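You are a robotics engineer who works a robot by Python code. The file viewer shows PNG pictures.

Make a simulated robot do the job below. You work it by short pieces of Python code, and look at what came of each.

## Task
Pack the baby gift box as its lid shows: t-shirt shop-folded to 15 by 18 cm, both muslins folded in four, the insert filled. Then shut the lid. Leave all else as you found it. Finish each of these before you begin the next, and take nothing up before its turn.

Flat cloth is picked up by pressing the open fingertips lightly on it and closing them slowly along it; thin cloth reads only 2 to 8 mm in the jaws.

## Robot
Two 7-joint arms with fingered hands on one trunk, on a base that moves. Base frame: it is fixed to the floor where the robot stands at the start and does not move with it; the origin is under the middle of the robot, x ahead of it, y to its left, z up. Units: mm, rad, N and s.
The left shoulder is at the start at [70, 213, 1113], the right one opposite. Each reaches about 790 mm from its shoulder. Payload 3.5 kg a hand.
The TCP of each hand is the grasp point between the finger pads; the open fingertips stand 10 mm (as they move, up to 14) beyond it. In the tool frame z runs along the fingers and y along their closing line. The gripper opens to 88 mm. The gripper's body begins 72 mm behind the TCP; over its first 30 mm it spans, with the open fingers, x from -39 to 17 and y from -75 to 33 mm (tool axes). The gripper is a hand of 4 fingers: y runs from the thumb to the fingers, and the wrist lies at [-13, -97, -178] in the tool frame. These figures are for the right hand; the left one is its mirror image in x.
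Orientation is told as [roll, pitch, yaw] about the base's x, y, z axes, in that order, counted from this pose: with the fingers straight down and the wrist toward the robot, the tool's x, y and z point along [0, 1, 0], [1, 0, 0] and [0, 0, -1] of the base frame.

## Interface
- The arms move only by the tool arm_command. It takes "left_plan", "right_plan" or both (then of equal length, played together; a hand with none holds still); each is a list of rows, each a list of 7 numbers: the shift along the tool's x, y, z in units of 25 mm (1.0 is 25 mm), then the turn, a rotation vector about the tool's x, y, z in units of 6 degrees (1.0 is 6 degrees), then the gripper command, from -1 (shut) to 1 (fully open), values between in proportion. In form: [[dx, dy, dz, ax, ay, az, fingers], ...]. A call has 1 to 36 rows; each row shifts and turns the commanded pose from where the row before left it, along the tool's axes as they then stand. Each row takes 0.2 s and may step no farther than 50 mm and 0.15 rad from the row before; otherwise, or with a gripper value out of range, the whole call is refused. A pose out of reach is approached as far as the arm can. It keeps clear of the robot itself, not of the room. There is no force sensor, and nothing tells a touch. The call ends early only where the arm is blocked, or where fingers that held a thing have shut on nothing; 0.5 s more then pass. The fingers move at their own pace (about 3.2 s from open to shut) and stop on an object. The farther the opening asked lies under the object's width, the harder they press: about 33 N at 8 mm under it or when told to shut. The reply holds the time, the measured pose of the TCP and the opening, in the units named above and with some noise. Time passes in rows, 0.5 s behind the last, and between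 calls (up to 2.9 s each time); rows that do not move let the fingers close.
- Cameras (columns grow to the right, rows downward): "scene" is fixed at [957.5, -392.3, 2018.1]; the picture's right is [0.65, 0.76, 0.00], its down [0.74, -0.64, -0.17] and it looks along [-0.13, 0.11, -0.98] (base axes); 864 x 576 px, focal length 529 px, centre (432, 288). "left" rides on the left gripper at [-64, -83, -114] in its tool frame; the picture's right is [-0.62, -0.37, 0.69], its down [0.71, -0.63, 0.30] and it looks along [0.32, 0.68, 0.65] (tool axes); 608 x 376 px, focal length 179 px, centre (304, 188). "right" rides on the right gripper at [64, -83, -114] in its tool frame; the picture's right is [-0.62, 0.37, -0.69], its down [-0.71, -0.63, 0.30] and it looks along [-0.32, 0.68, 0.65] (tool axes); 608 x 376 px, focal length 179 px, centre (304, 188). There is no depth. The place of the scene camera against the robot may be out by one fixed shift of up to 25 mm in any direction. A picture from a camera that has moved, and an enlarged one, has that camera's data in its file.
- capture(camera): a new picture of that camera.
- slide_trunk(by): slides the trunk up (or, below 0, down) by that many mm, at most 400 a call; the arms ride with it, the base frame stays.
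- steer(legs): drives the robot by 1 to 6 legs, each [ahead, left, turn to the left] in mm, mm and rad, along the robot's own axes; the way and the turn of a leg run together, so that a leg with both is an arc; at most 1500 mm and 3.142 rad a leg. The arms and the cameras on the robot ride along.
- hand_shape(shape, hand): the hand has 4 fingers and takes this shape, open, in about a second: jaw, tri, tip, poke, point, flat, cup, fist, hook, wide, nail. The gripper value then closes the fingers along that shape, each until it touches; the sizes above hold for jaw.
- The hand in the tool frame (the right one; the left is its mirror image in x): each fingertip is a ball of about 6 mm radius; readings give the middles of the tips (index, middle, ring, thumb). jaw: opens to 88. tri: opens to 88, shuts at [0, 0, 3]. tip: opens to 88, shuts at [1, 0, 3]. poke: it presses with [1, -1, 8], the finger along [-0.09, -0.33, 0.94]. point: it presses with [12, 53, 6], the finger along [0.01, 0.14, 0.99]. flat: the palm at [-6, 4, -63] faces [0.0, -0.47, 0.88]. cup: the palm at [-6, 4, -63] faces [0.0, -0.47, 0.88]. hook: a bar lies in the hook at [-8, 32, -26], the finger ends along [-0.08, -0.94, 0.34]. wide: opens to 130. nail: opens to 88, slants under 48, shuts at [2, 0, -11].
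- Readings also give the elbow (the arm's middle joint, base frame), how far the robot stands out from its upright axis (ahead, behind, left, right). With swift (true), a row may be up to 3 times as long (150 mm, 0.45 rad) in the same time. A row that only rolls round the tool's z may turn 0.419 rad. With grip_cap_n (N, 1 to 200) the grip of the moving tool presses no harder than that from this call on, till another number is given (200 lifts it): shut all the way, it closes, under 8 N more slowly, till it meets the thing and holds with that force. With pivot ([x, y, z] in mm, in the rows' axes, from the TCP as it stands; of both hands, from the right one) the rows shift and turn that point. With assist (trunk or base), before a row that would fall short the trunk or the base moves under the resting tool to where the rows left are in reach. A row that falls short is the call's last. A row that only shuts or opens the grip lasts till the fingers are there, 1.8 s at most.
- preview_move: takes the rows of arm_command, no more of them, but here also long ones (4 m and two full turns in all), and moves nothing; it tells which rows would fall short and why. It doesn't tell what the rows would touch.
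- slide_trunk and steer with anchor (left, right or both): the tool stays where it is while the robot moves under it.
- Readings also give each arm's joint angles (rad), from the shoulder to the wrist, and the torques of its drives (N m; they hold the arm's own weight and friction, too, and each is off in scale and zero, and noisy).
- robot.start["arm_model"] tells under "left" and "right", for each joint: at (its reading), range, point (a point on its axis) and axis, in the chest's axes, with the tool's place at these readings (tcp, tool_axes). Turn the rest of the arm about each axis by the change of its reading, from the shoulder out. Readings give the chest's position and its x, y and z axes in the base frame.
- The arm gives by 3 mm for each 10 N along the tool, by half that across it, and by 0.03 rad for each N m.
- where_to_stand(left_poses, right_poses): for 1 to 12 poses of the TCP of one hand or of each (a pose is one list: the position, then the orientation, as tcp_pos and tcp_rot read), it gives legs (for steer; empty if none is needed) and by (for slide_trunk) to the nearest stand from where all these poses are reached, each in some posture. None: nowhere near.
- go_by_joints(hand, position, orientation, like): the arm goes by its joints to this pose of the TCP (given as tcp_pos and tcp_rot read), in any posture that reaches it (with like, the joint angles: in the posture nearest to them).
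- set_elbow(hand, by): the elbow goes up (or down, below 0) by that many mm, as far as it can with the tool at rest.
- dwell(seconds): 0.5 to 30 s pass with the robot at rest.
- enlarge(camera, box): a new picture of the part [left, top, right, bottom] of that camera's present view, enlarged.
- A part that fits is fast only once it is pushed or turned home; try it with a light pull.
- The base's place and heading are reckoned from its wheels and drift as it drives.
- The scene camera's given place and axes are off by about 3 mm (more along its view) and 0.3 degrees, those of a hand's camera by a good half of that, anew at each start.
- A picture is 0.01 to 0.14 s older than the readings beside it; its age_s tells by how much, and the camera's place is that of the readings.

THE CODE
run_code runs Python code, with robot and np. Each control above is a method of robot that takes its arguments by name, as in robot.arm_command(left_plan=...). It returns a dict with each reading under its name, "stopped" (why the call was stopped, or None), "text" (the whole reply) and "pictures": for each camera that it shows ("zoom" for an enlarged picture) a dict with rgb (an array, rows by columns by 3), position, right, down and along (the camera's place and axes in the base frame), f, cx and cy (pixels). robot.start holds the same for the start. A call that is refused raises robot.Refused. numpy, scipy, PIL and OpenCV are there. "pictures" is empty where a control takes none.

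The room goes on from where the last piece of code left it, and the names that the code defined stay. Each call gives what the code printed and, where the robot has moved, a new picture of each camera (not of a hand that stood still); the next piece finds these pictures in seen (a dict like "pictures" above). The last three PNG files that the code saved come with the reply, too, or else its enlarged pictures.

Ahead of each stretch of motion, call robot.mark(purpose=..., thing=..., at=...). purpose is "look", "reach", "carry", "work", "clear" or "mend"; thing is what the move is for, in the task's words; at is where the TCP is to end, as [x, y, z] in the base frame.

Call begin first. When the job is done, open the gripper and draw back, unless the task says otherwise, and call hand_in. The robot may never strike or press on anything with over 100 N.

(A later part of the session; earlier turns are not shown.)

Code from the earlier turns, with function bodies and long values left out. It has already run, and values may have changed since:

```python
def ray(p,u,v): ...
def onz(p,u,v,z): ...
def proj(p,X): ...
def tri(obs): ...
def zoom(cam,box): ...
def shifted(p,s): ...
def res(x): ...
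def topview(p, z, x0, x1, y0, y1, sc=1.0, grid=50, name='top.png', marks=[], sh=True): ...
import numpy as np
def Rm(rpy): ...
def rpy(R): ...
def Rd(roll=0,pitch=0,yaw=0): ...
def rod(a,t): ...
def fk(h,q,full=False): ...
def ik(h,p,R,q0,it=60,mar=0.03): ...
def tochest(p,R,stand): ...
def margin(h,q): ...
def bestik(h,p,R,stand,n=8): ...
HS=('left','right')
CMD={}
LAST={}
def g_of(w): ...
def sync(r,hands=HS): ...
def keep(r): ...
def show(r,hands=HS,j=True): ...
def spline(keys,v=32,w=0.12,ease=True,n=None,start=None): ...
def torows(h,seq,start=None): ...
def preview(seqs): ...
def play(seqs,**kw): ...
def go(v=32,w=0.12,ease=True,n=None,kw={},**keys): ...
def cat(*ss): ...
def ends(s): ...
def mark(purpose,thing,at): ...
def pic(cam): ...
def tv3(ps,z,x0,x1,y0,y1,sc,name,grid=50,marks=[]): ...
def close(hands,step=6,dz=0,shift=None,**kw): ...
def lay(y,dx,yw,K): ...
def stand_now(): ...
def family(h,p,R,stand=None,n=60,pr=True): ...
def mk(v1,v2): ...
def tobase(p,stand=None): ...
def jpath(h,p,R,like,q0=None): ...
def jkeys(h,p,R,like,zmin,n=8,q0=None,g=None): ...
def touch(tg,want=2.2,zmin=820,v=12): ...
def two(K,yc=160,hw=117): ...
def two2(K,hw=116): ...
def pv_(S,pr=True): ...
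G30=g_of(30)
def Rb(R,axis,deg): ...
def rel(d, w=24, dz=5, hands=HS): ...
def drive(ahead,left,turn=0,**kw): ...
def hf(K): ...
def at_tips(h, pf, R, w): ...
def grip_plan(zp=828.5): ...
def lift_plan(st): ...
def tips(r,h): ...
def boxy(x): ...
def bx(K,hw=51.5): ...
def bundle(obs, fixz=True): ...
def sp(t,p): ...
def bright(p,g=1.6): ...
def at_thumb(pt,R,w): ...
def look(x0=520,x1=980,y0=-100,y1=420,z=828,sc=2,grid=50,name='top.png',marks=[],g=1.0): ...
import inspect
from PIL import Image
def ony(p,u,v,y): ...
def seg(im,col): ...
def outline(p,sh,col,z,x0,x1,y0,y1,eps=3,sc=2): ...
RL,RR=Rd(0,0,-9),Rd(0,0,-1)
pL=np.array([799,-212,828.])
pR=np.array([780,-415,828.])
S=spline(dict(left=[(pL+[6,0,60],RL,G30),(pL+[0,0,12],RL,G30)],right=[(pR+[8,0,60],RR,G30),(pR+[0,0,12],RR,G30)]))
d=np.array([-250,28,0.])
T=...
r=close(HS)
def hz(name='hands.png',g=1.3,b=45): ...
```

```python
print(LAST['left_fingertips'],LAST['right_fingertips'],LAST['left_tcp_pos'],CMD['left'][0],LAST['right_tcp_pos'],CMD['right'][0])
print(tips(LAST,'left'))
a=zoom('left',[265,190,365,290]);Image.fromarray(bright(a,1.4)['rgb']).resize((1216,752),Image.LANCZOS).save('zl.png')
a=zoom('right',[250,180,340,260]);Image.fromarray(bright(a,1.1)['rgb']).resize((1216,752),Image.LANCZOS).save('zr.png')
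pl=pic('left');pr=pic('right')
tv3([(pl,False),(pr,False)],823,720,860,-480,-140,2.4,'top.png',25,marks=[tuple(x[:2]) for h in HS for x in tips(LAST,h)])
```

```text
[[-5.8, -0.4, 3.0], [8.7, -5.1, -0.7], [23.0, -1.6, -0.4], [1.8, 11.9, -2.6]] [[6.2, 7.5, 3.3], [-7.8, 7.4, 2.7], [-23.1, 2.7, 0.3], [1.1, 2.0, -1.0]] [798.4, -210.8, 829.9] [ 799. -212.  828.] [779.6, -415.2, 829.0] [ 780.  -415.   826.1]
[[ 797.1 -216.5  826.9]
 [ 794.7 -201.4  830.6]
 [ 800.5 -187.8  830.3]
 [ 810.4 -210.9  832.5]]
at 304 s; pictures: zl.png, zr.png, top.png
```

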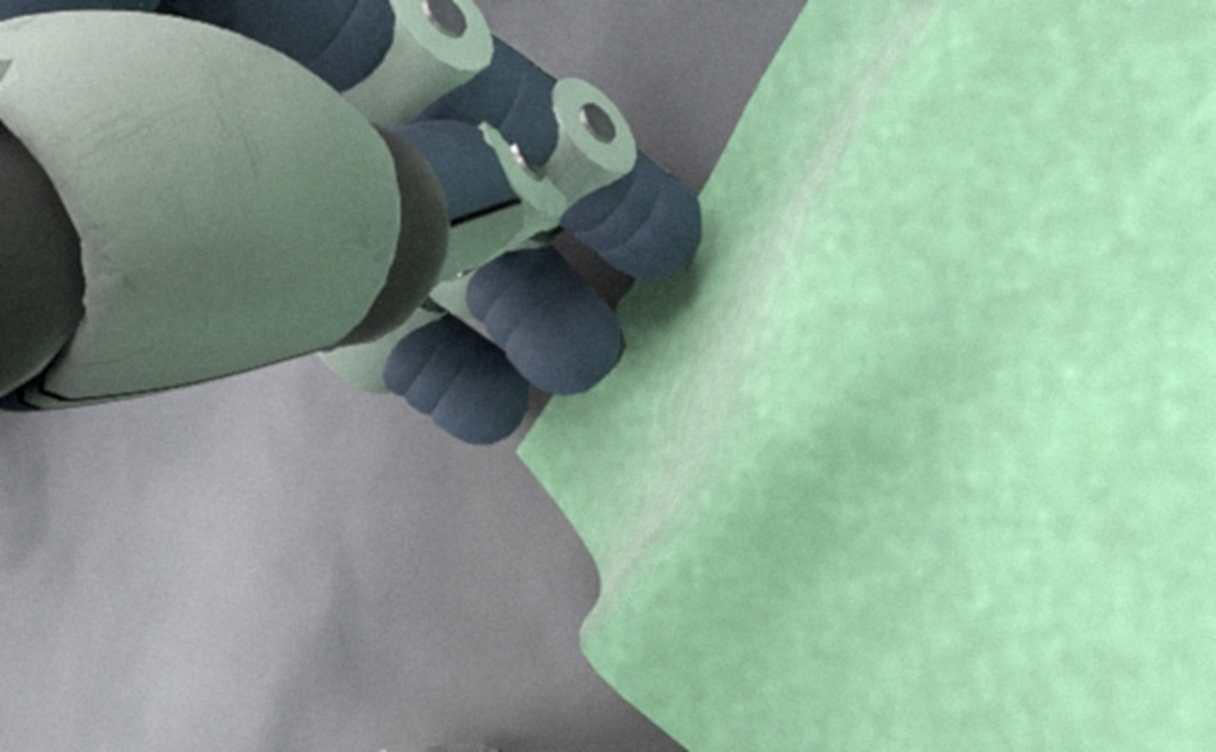

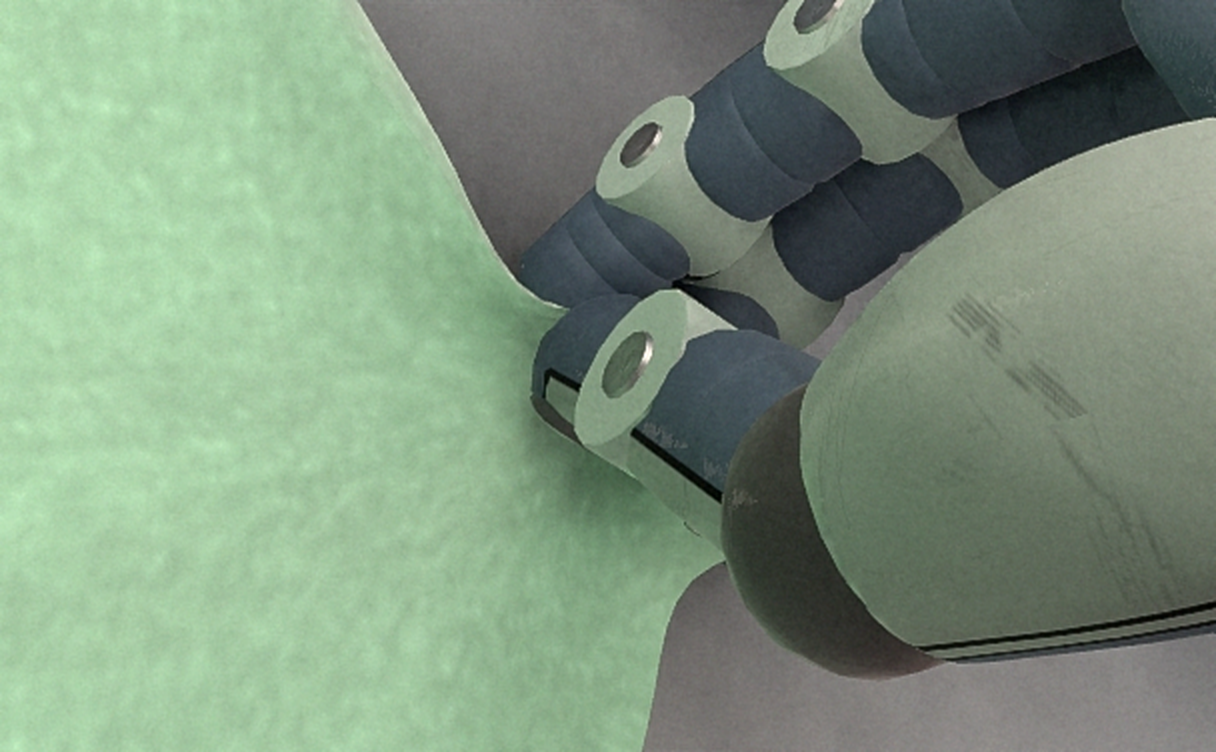

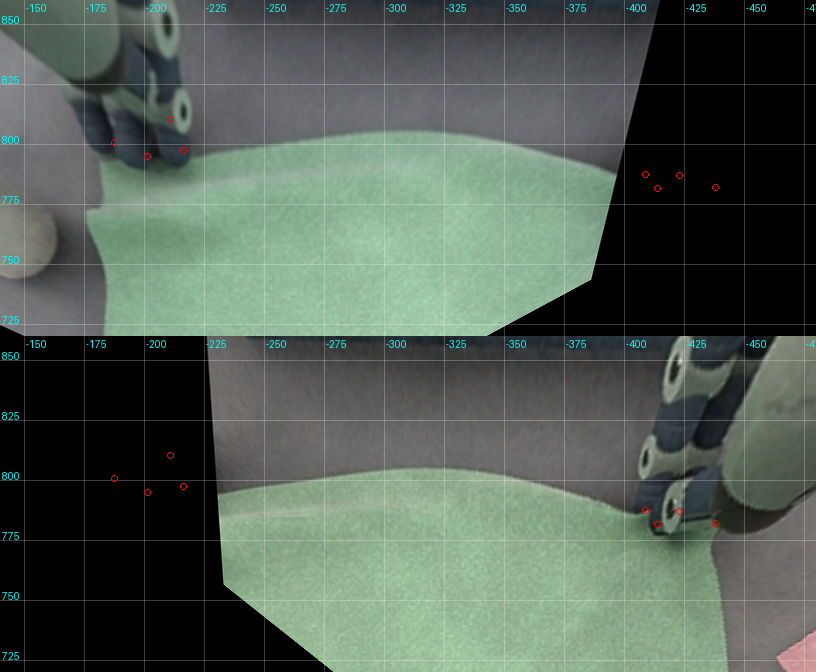

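```python
RL2=Rd(0,-4,-7)
mark('mend','green muslin',[790,-213,828])
r=go(v=14,left=[((800,-212,838),RL,-1),((797,-213,848),RL2,g_of(14)),((793,-214,848),RL2,G30),((791,-214,846),RL2,G30)],n=7)
print(r['left_gripper_width'],r['right_gripper_width'],r['left_fingertips'])
pl=pic('left');pr=pic('right')
tv3([(pl,False),(pr,False)],823,720,860,-480,-140,2.4,'top.png',25,marks=[tuple(x[:2]) for h in HS for x in tips(LAST,h)])
print(tips(LAST,'left'))
```

```text
22.2 3.1 [[-9.1, 20.2, 1.6], [10.8, 19.9, 1.8], [22.7, 19.5, -0.6], [3.0, -19.0, 3.2]]
[[ 808.9 -223.8  845.9]
 [ 811.  -204.   845.7]
 [ 811.9 -192.1  848.1]
 [ 771.7 -207.1  841.5]]
at 306 s; pictures: scene, left, top.png
```

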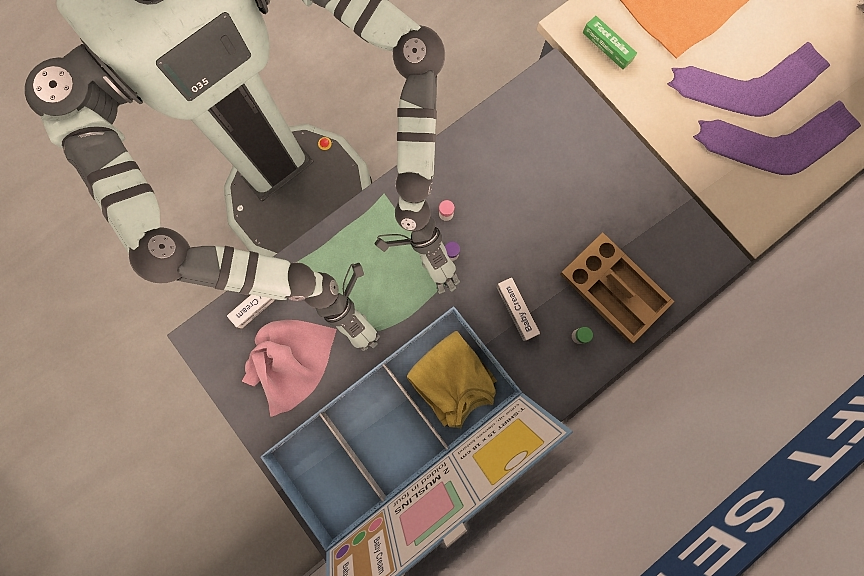

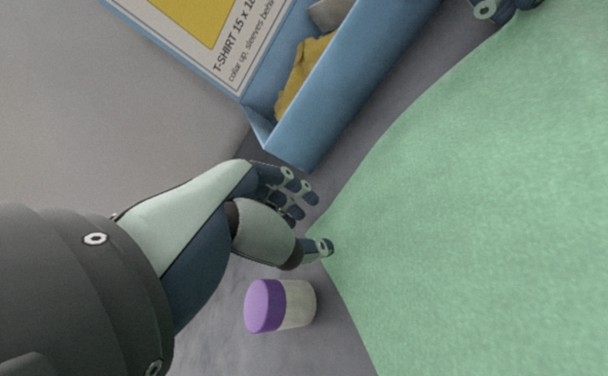

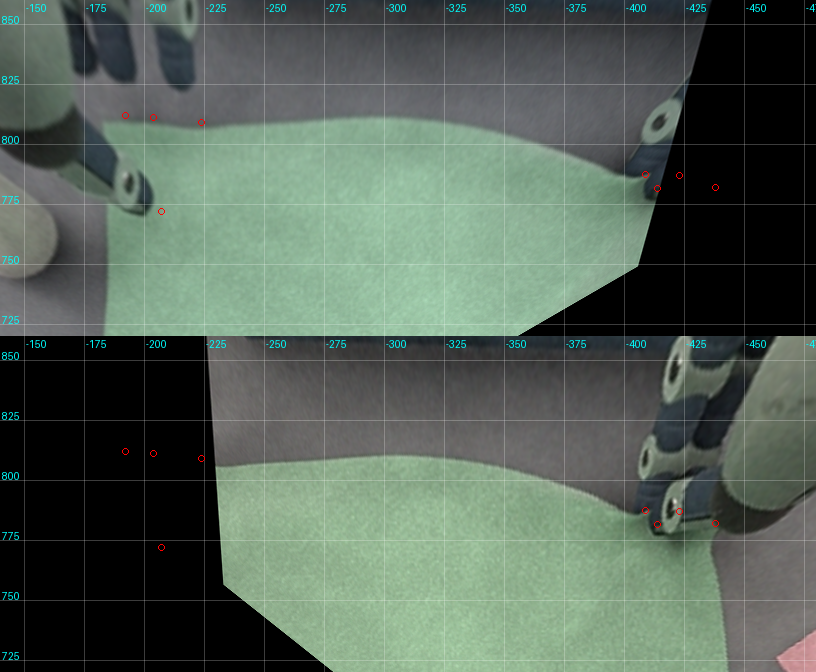

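```python
RL2=Rd(0,-3,-7)
pL=np.array([800,-215,827.])
r=go(v=12,left=[(pL+[0,0,12],RL2,g_of(31))])
print(r['left_fingertips'])
r=touch({'left':(pL,RL2)},want=2.8)
print(tips(r,'left'))
r=close(['left'])
print(r['left_gripper_width'],r['right_gripper_width'],r['left_fingertips'])
hz(g=1.15)
```

```text
[[-4.5, 22.2, 3.0], [9.9, 21.7, 3.2], [23.3, 21.3, -0.2], [0.6, -22.3, 2.4]]
press {'left': np.float64(4.4)}
[[ 821.4 -221.5  829.7]
 [ 822.7 -207.1  829.4]
 [ 823.7 -193.7  832.8]
 [ 777.7 -212.3  828.1]]
0.0 3.1 [[-9.1, 1.4, 2.5], [9.8, 0.0, 3.5], [24.0, -1.9, 0.3], [-0.3, 2.0, 1.9]]
at 311 s; pictures: scene, left, hands.png
```

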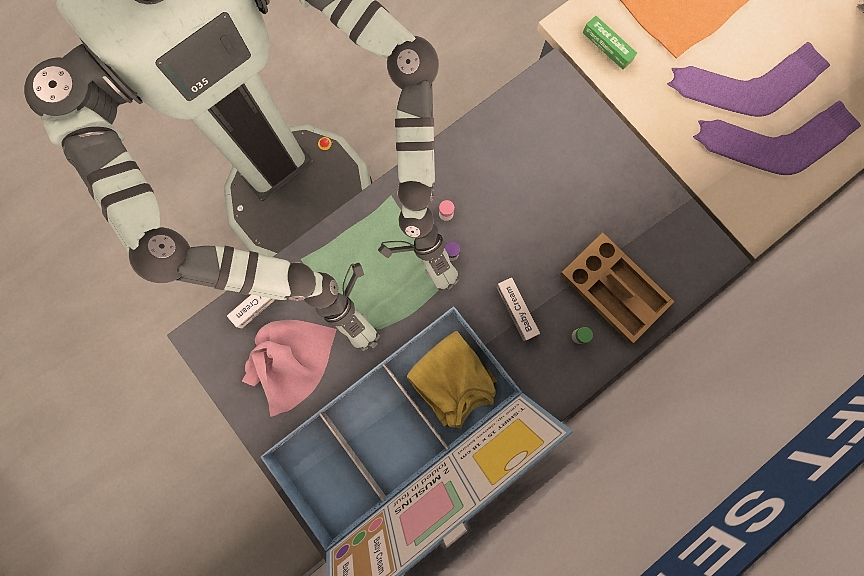

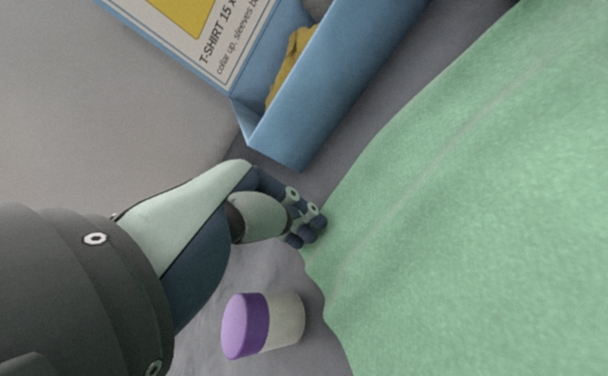

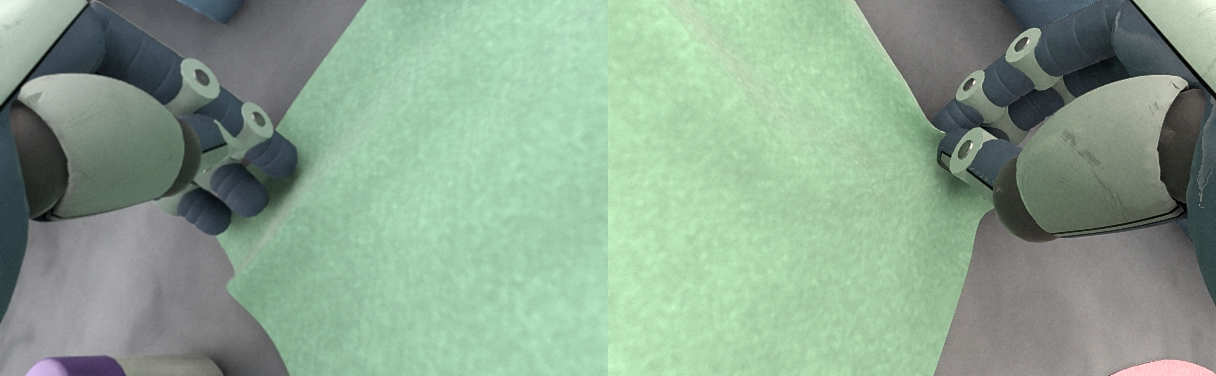

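```python
RL2=Rd(0,-1,-7)
r=go(v=14,left=[((800,-215,838),CMD['left'][1],-1),((801,-215,844),RL2,g_of(18)),((802,-215,844),RL2,g_of(36)),((802,-215,842),RL2,g_of(36))],n=8)
c=robot.capture(camera='left');print(c.keys())
pl=c['pictures']['left'];pr=pic('right')
tv3([(pl,False),(pr,False)],823,720,860,-480,-140,2.4,'top.png',25,marks=[tuple(x[:2]) for h in HS for x in tips(LAST,h)])
print(tips(LAST,'left'),LAST['left_fingertips'])
```

```text
dict_keys(['stopped', 'text', 'taken', 'pictures'])
[[ 822.7 -225.   839.8]
 [ 820.4 -204.4  841.6]
 [ 825.4 -193.5  843.8]
 [ 778.8 -208.2  840.1]] [[-8.6, 22.1, 3.9], [11.6, 17.4, 2.0], [23.0, 21.1, -0.1], [2.8, -23.5, 2.6]]
at 316 s; pictures: scene, left, top.png
```

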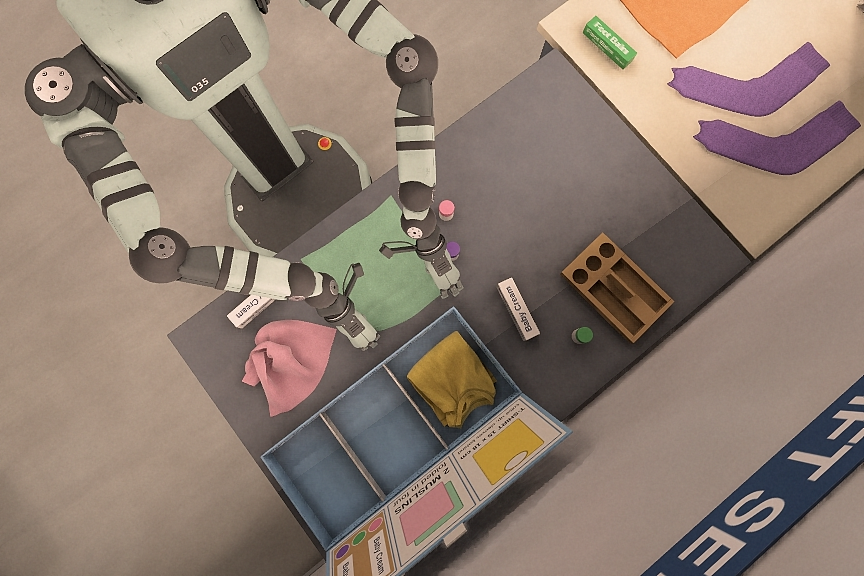

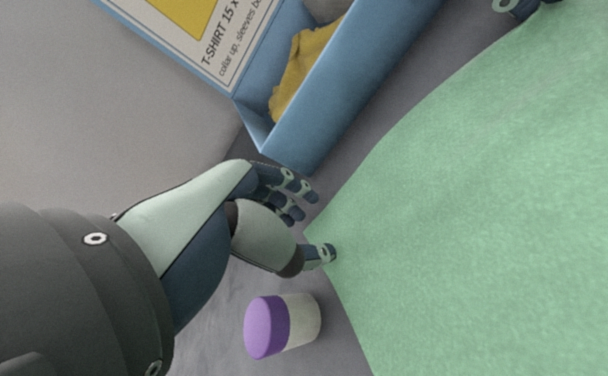

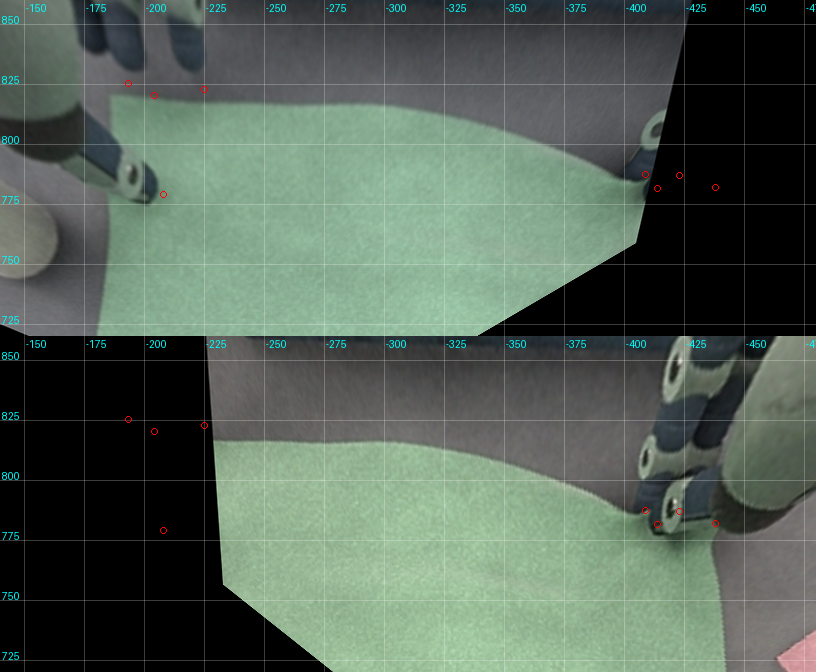

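```python
RL2=Rd(0,-0.8,-7)
pL=np.array([803,-217,826.8])
r=touch({'left':(pL,RL2)},want=3.2)
print(tips(r,'left'))
r=play({'left':[(CMD['left'][0],RL2,g_of(w)) for w in (31,26,21,17,17)]})
print(tips(r,'left'),r['left_gripper_width'])
a=zoom('left',[265,170,375,290]);Image.fromarray(bright(a,1.4)['rgb']).resize((1216,752),Image.LANCZOS).save('zl.png')
pl=pic('left')
tv3([(pl,False)],823,720,860,-380,-140,3,'top.png',25,marks=[tuple(x[:2]) for h in HS for x in tips(LAST,h)])
```

```text
press {'left': np.float64(3.7)}
[[ 825.2 -224.   828. ]
 [ 827.1 -210.3  827.8]
 [ 829.9 -196.1  831.6]
 [ 777.2 -212.   827.9]]
[[ 811.4 -222.   827.8]
 [ 813.6 -207.3  826.9]
 [ 812.3 -193.4  830.4]
 [ 795.1 -214.8  829.1]] 9.8
at 319 s; pictures: scene, left, zl.png, top.png
```

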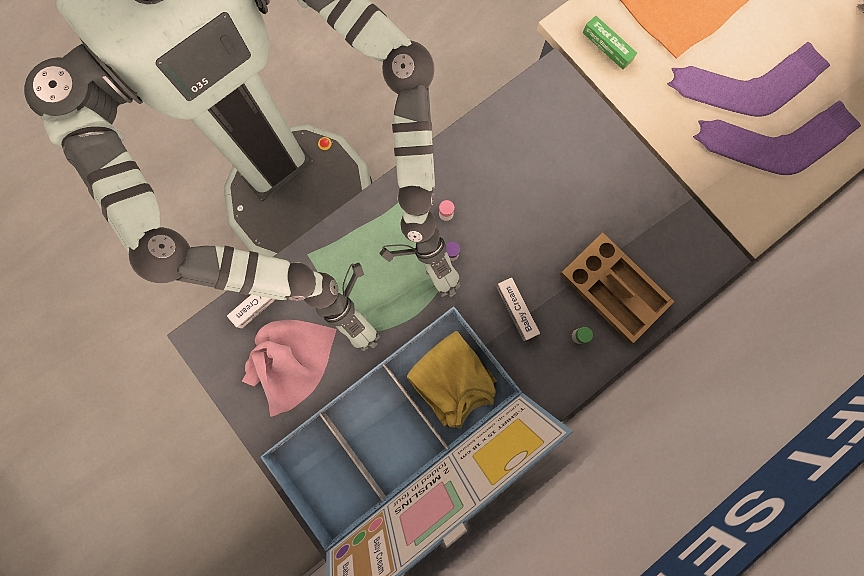

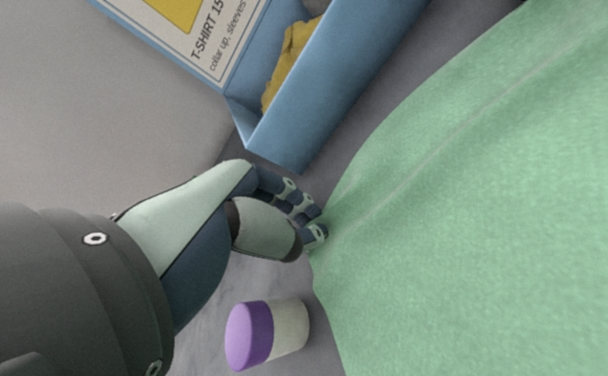

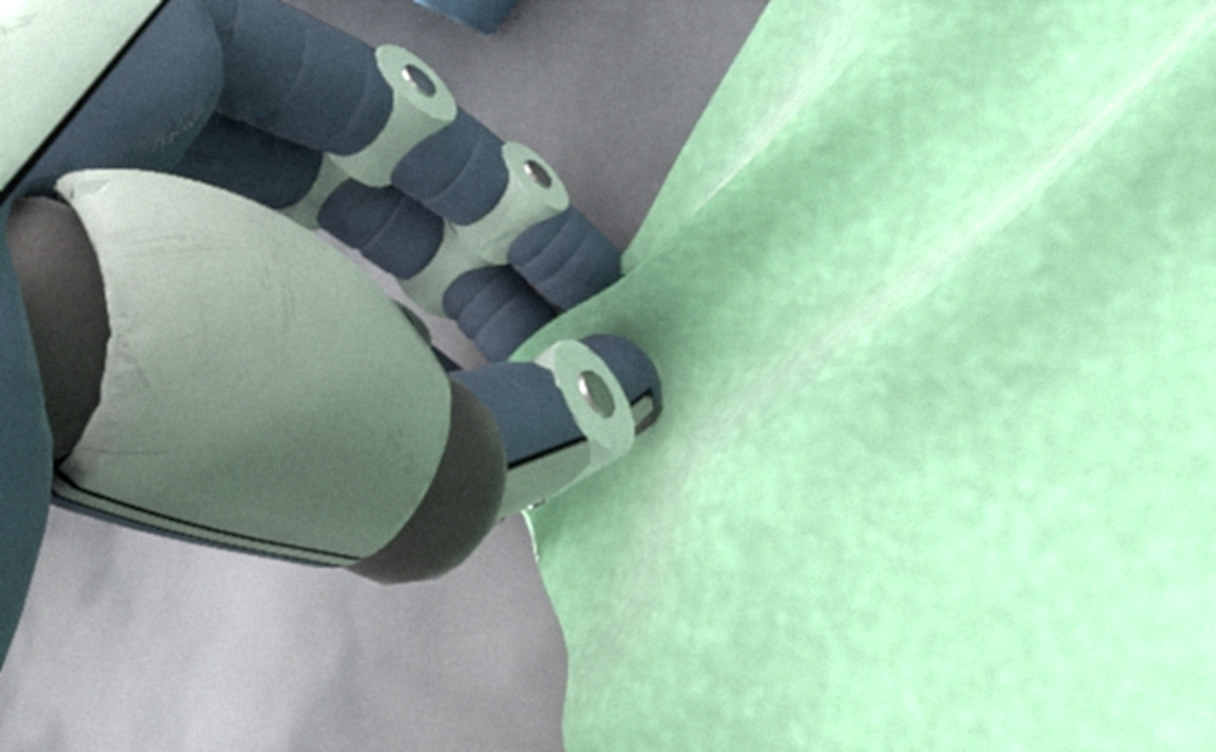

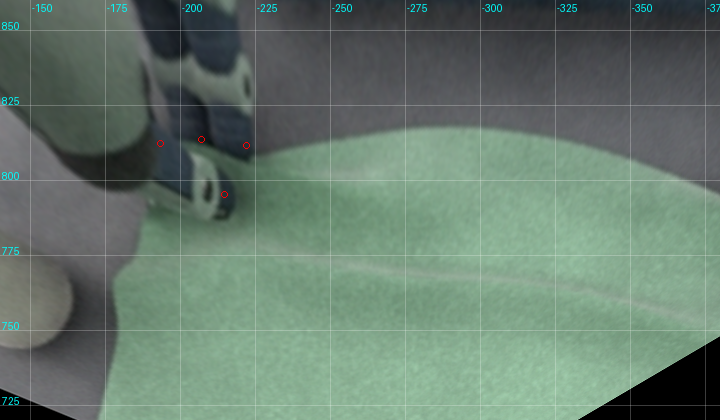

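```python
r=close(['left'])
print(r['left_gripper_width'],r['right_gripper_width'],r['left_fingertips'])
hz(g=1.15)
a=look(480,860,-520,-100,z=823,sc=2,g=1.1)
print(outline(a,False,'green',823,480,860,-520,-100,2))
print(CMD)
```

```text
2.9 3.1 [[-5.8, 7.8, 3.5], [6.1, 5.9, 1.6], [22.9, 2.0, 1.4], [-0.8, -0.1, -1.1]]
[[810, -242], [802, -240], [797, -245], [799, -241], [779, -235], [764, -238], [755, -230], [739, -224], [727, -228], [710, -225], [683, -264], [685, -281], [664, -287], [653, -287], [645, -267], [671, -230], [681, -222], [697, -215], [697, -211], [689, -206], [670, -215], [647, -214], [629, -202], [610, -177], [591, -174], [588, -225], [574, -290], [568, -337], [548, -412], [595, -419], [609, -407], [629, -401], [649, -405], [663, -415], [672, -411], [654, -397], [631, -358], [630, -348], [641, -334], [650, -335], [671, -345], [667, -362], [687, -404], [703, -403], [717, -410], [734, -407], [742, -403], [755, -407], [789, -404], [796, -396], [808, -369], [817, -334], [818, -299]]
{'left': (array([ 803. , -217. ,  826.8]), array([[ 0.12,  0.99,  0.01],
       [ 0.99, -0.12, -0.  ],
       [ 0.  ,  0.01, -1.  ]])), 'right': (array([ 780. , -415. ,  826.1]), array([[ 0.02,  1.  ,  0.  ],
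       [ 1.  , -0.02,  0.  ],
       [ 0.  ,  0.  , -1.  ]]))}
at 320 s; pictures: scene, left, hands.png, top.png
```

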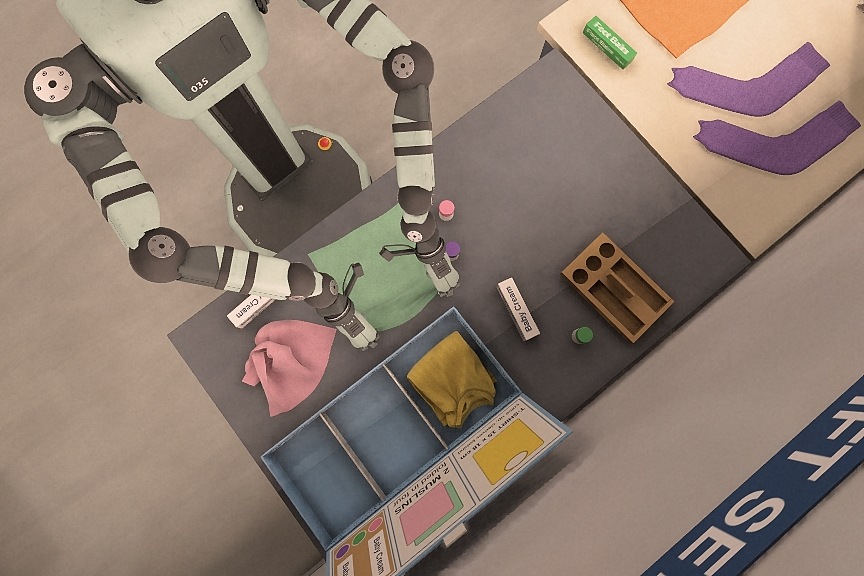

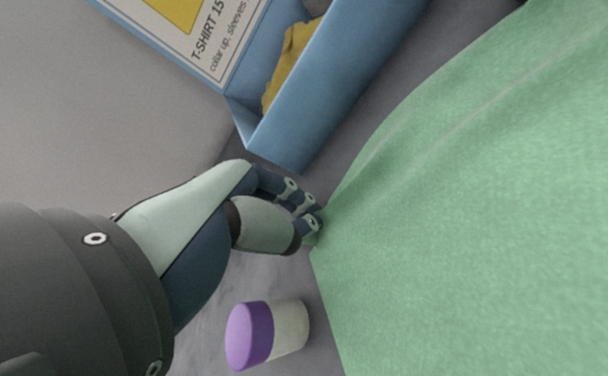

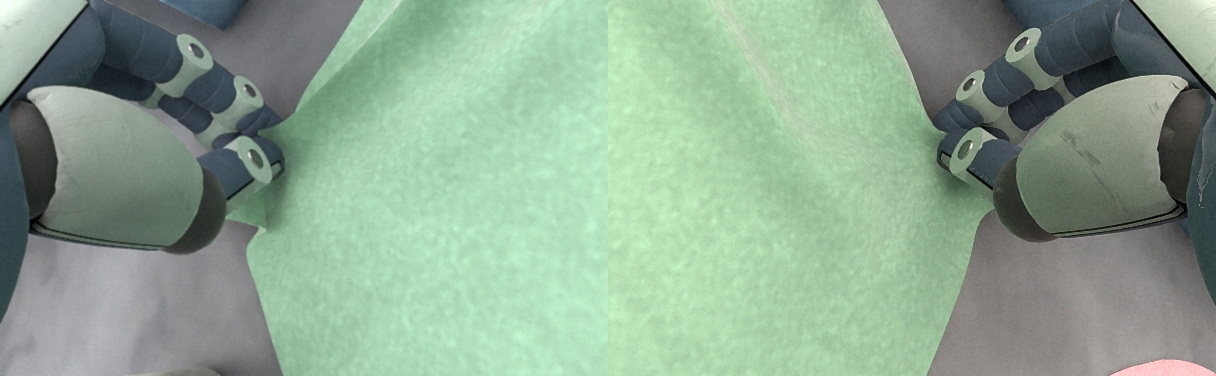

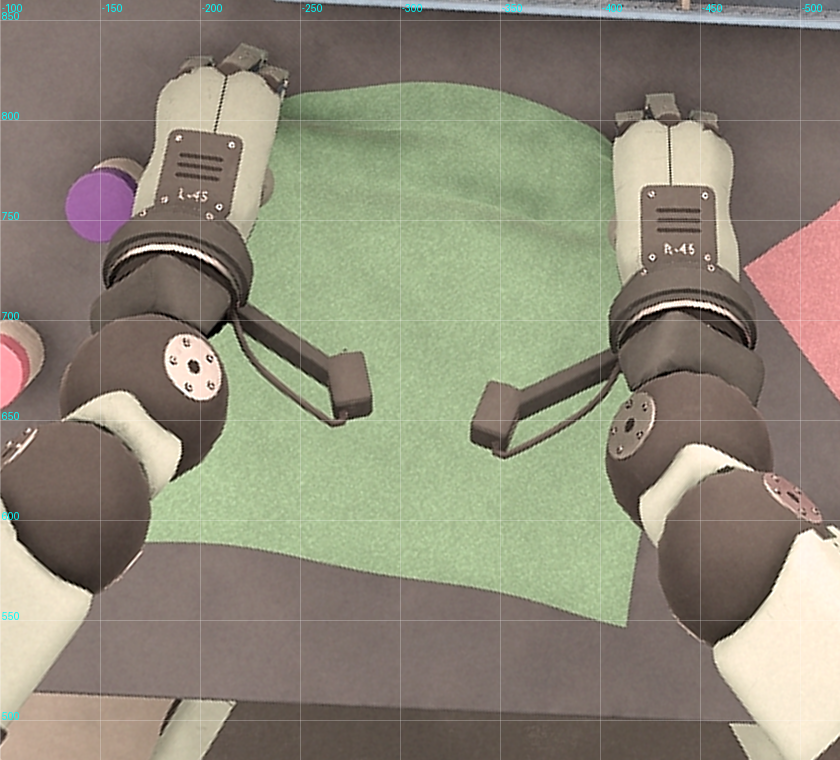

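```python
def arc(p0,p1,H,zend,ts=(0.08,0.25,0.5,0.75,0.92,1.0)):
    p0=np.array(p0,float);p1=np.array(p1,float);o=[]
    for t in ts:
        q=p0+(p1-p0)*t;q[2]=p0[2]+(zend-p0[2])*t+H*np.sqrt(max(0,1-(2*t-1)**2))*(1 if t<1 else 0);o.append(q)
    return o
eL=np.array([626,-178,0]);eR=np.array([584,-377,0])
RLe,RRe=Rd(0,0,-14),Rd(0,0,-6)
kL=[(q,Rd(0,0,-7-7*t),-1) for q,t in zip(arc(CMD['left'][0],eL,68,858),(0.08,0.25,0.5,0.75,0.92,1.0))]
kR=[(q,Rd(0,0,-1-5*t),-1) for q,t in zip(arc(CMD['right'][0],eR,72,858),(0.08,0.25,0.5,0.75,0.92,1.0))]
print([k[0].round() for k in kL])
S=spline(dict(left=kL,right=kR),v=20)
if pv_(S):
    mark('work','green muslin',[626,-178,858])
    r=play(S)
    print(r['left_gripper_width'],r['right_gripper_width'])
    pl=pic('left');pr=pic('right')
    a=look(480,860,-520,-100,z=823,sc=2,g=1.1)
    tv3([(pl,False),(pr,False)],823,500,760,-460,-100,2.2,'tv.png',25,marks=[tuple(x[:2]) for h in HS for x in tips(LAST,h)])
```

```text
[array([ 789., -214.,  866.]), array([ 759., -207.,  893.]), array([ 714., -198.,  910.]), array([ 670., -188.,  909.]), array([ 640., -181.,  892.]), array([ 626., -178.,  858.])]
16 rows: every row is in reach
1.7 3.0
at 326 s; pictures: scene, right, left, top.png, tv.png
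```

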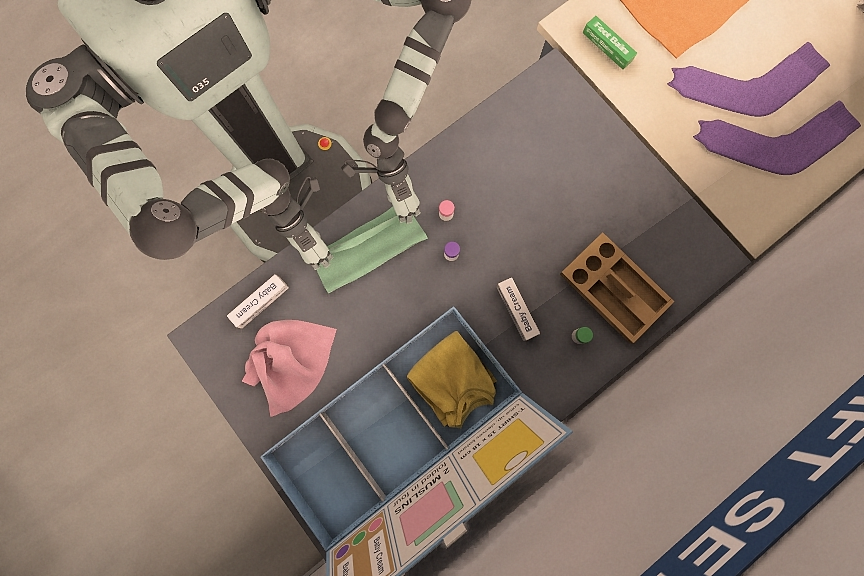

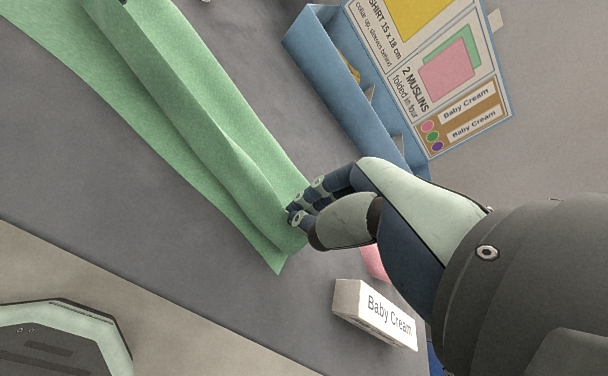

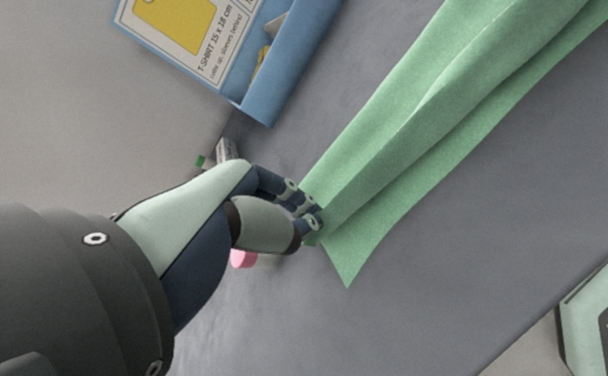

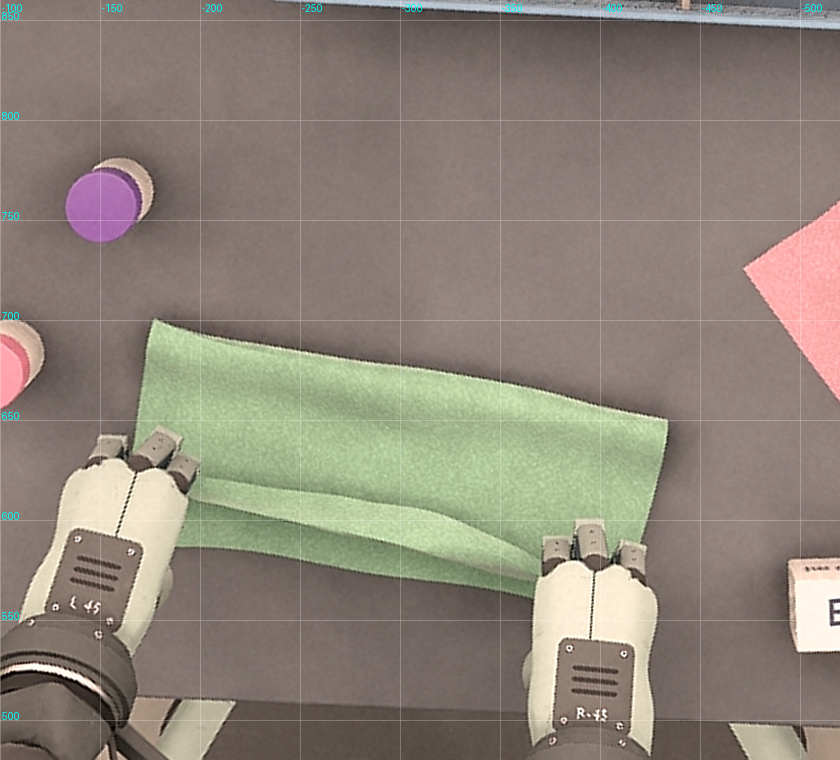

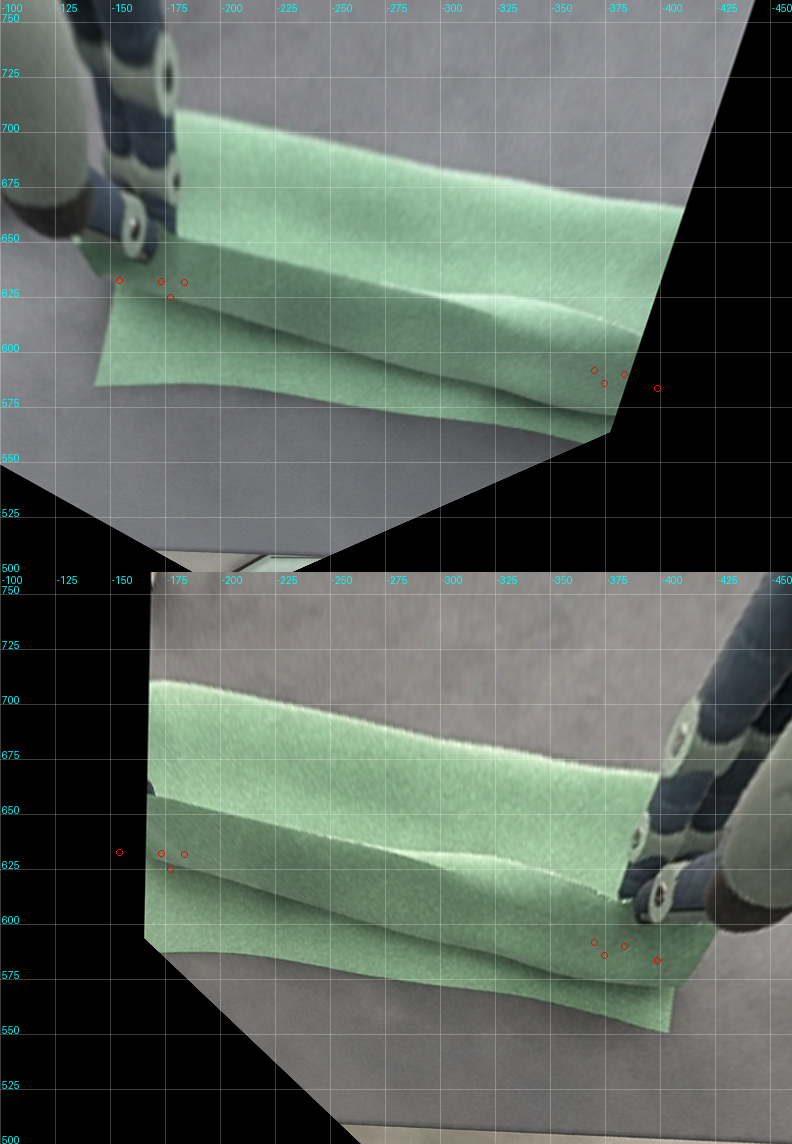

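```python
zl=zoom('left',[270,130,430,300]);zr=zoom('right',[180,130,340,300])
Image.fromarray(np.hstack([bright(zl,1.25)['rgb'],bright(zr,1.1)['rgb']])).resize((1824,564),Image.LANCZOS).save('hands.png')
a=look(520,730,-460,-130,z=830,sc=4,g=1.1,grid=25)
print(LAST['left_tcp_pos'],LAST['right_tcp_pos'])
```

```text
[625.4, -176.3, 858.1] [583.4, -375.5, 858.7]
at 326 s; pictures: hands.png, top.png
```

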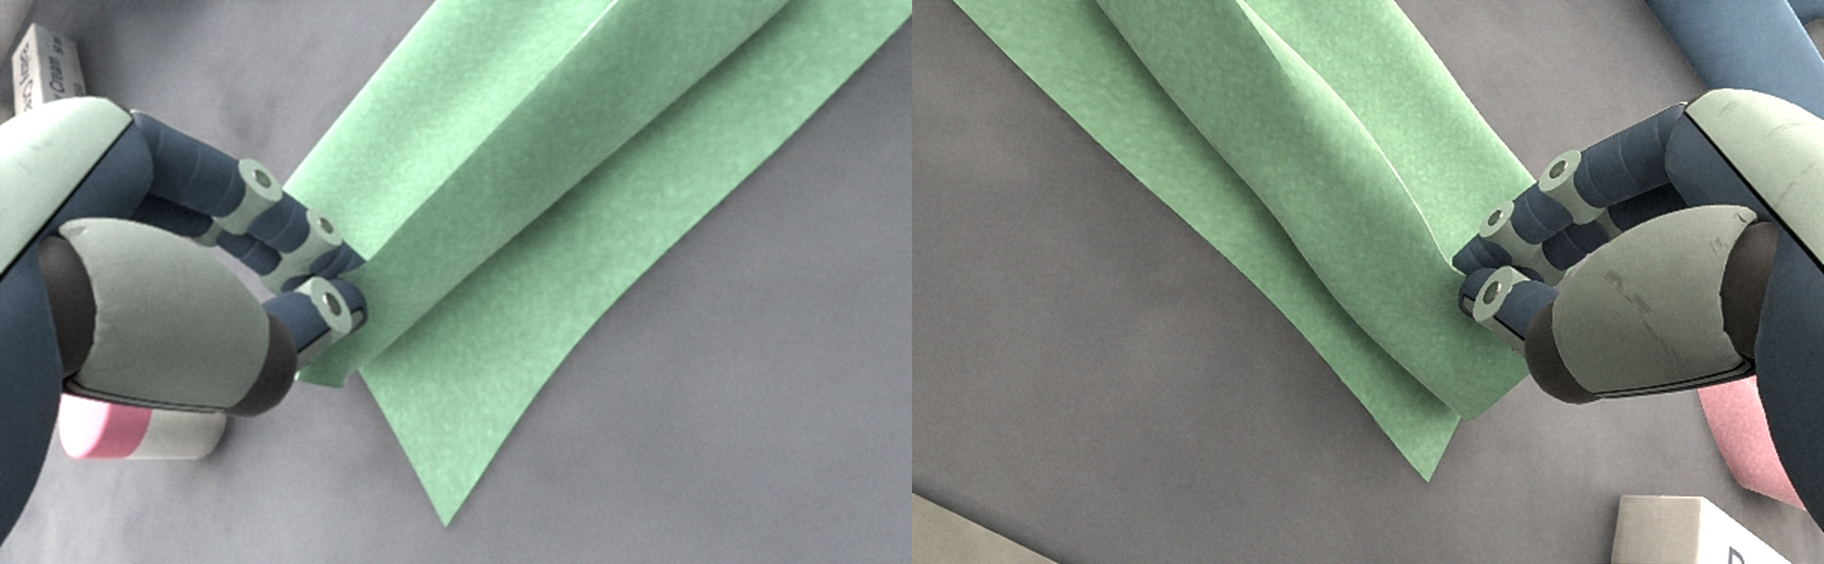

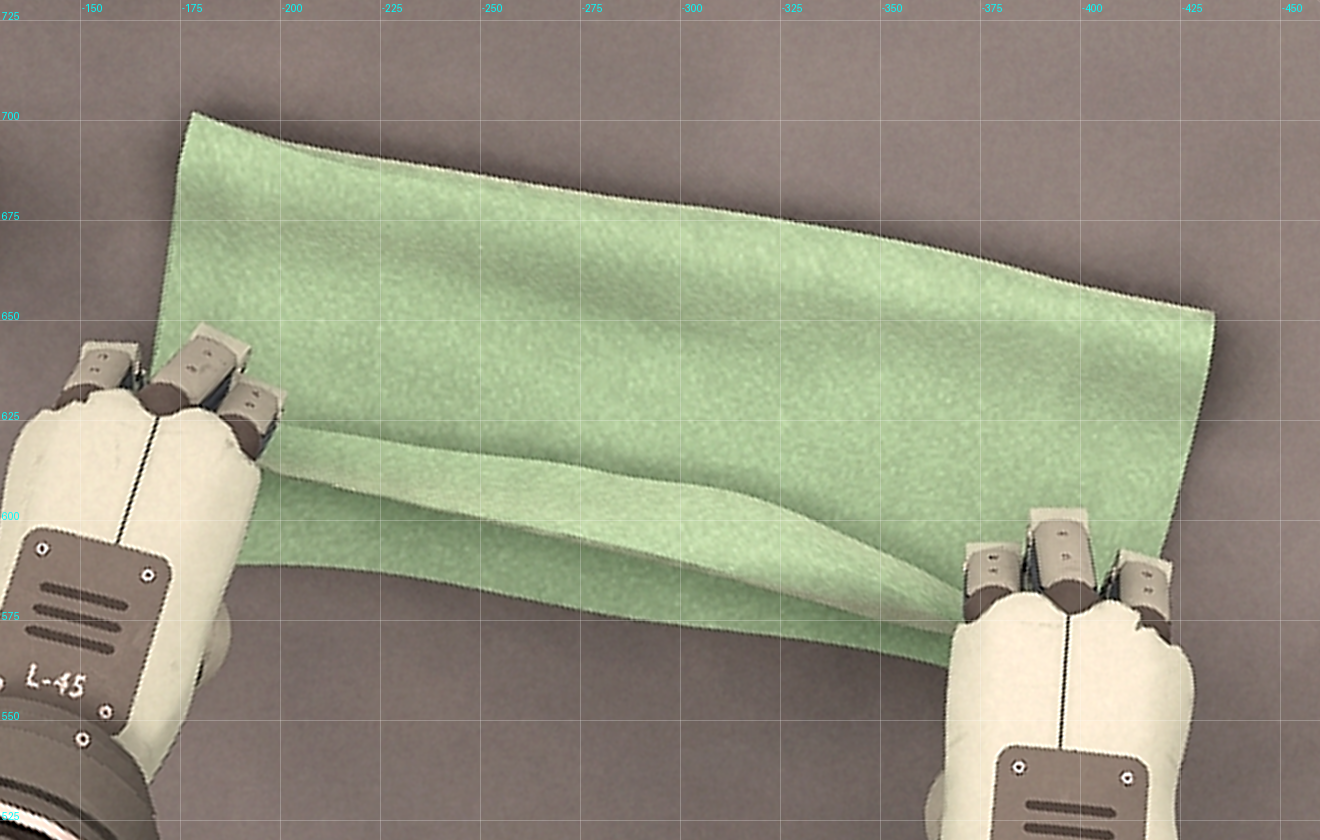

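```python
kL=[((640,-180,880),Rd(0,-6,-14),-1),((664,-184,880),Rd(0,-15,-14),-1),((655,-183,860),Rd(0,-24,-14),-1),((640,-180,846),Rd(0,-28,-14),-1)]
kR=[((600,-380,888),Rd(0,-6,-6),-1),((632,-385,888),Rd(0,-15,-6),-1),((618,-383,863),Rd(0,-24,-6),-1),((598,-380,846),Rd(0,-28,-6),-1)]
S=spline(dict(left=kL,right=kR),v=14)
if pv_(S):
    mark('work','green muslin',[640,-180,846])
    r=play(S)
    print(r['left_gripper_width'],r['right_gripper_width'],r['left_joint angles'],r['right_joint angles'])
    zl=zoom('left',[270,130,430,300]);zr=zoom('right',[180,130,340,300])
    Image.fromarray(np.hstack([bright(zl,1.25)['rgb'],bright(zr,1.1)['rgb']])).resize((1824,564),Image.LANCZOS).save('hands.png')
    a=look(520,730,-460,-130,z=830,sc=4,g=1.1,grid=25)
```

```text
11 rows: right hand would fall short: row 9, 10, 11 (row 9: the arm would meet the robot's body; short by 9.0 mm and 0.017 rad; another posture of the arm reaches the last pose; with assist the robot looks for a place from which the rows are in reach)
at 326 s; pictures: scene
```

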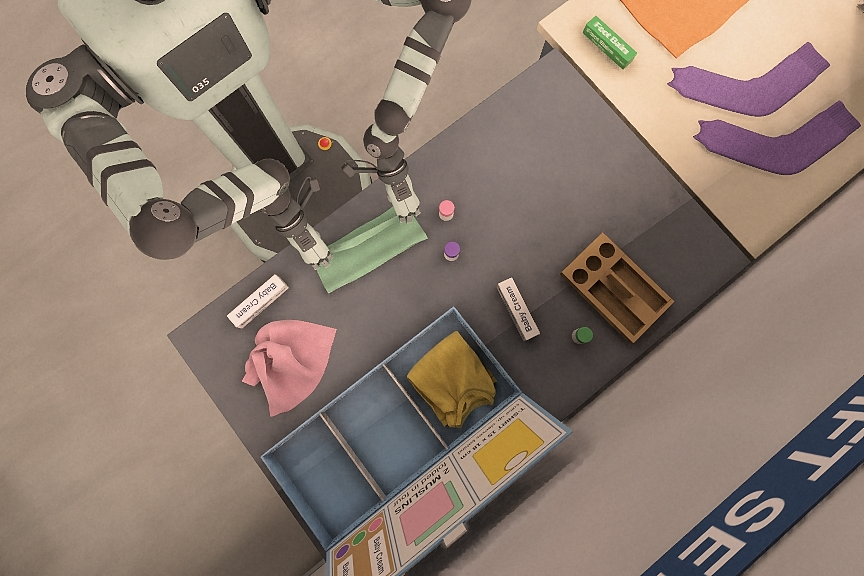

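```python
print(LAST['left_joint angles'],LAST['right_joint angles'],LAST['right_elbow'])
def mk(pL_,pR_,yR,yL=-14):
    kL=[((640,-180,880),Rd(0,pL_*.2,-14),-1),((664,-184,880),Rd(0,pL_*.55,yL),-1),((655,-183,860),Rd(0,pL_*.85,yL),-1),((640,-180,846),Rd(0,pL_,yL),-1)]
    kR=[((600,-380,888),Rd(0,pR_*.2,-6+(yR+6)*.3),-1),((632,-385,888),Rd(0,pR_*.55,-6+(yR+6)*.7),-1),((618,-383,863),Rd(0,pR_*.85,yR),-1),((598,-380,846),Rd(0,pR_,yR),-1)]
    S=spline(dict(left=kL,right=kR),v=14)
    T=spline(dict(left=[((610,-175,850),Rd(0,pL_,yL),g_of(24))],right=[((572,-376,850),Rd(0,pR_,yR),g_of(24))]),v=14,start=ends(S))
    return S,T
for a_ in [(-28,-28,4),(-28,-22,2),(-25,-20,-2),(-20,-15,-6),(-28,-28,10)]:
    S,T=mk(*a_);print(a_);pv_(cat(S,T))
```

```text
[1.546, 0.735, 1.134, 2.018, 0.726, 0.731, -0.761] [1.742, 0.108, 0.909, 2.025, 1.189, 0.712, 0.457] [511.9, -532.0, 1243.9]
(-28, -28, 4)
15 rows: every row is in reach
(-28, -22, 2)
15 rows: right hand would fall short: row 13, 14, 15 (row 13: the arm would meet the robot's body; short by 5.0 mm and 0.0 rad; another posture of the arm reaches the last pose; with assist the robot looks for a place from which the rows are in reach)
(-25, -20, -2)
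15 rows: right hand would fall short: row 14, 15 (row 14: the arm would meet the robot's body; short by 5.0 mm and 0.0 rad; another posture of the arm reaches the last pose; with assist the robot looks for a place from which the rows are in reach)
(-20, -15, -6)
15 rows: every row is in reach
(-28, -28, 10)
15 rows: every row is in reach
at 326 s; pictures: scene
```

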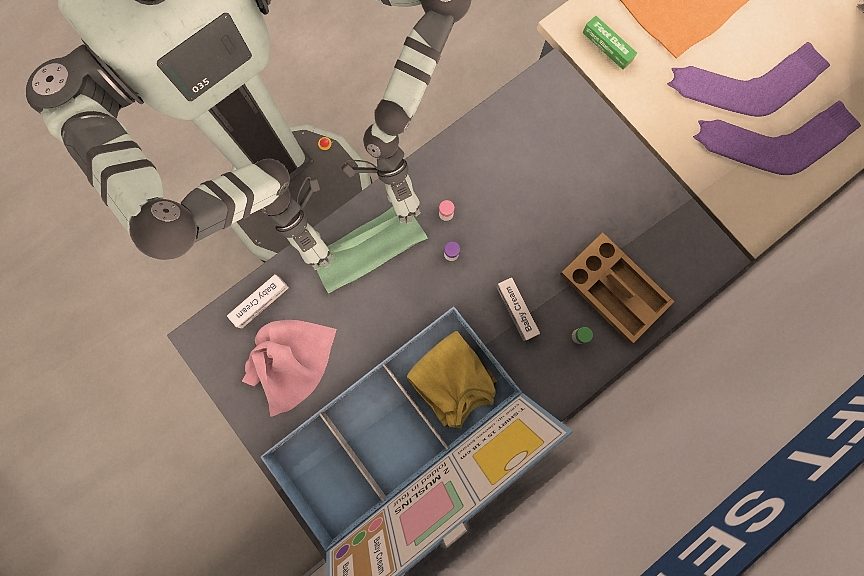

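```python
S,T=mk(-28,-28,4)
mark('work','green muslin',[640,-180,846])
r=play(S)
print(r['left_gripper_width'],r['right_gripper_width'],r['left_joint angles'],r['right_joint angles'],r['left_tcp_pos'],r['right_tcp_pos'])
zl=zoom('left',[270,130,430,300]);zr=zoom('right',[180,130,340,300])
Image.fromarray(np.hstack([bright(zl,1.25)['rgb'],bright(zr,1.1)['rgb']])).resize((1824,564),Image.LANCZOS).save('hands.png')
a=look(520,730,-460,-130,z=830,sc=4,g=1.1,grid=25)
```

```text
1.6 3.0 [1.288, 0.731, 0.731, 1.993, -0.942, 0.923, -1.943] [1.237, 0.328, 1.148, 1.988, 1.421, 1.634, 0.211] [639.2, -178.2, 846.8] [598.4, -379.6, 846.5]
at 329 s; pictures: scene, right, left, hands.png, top.png
```

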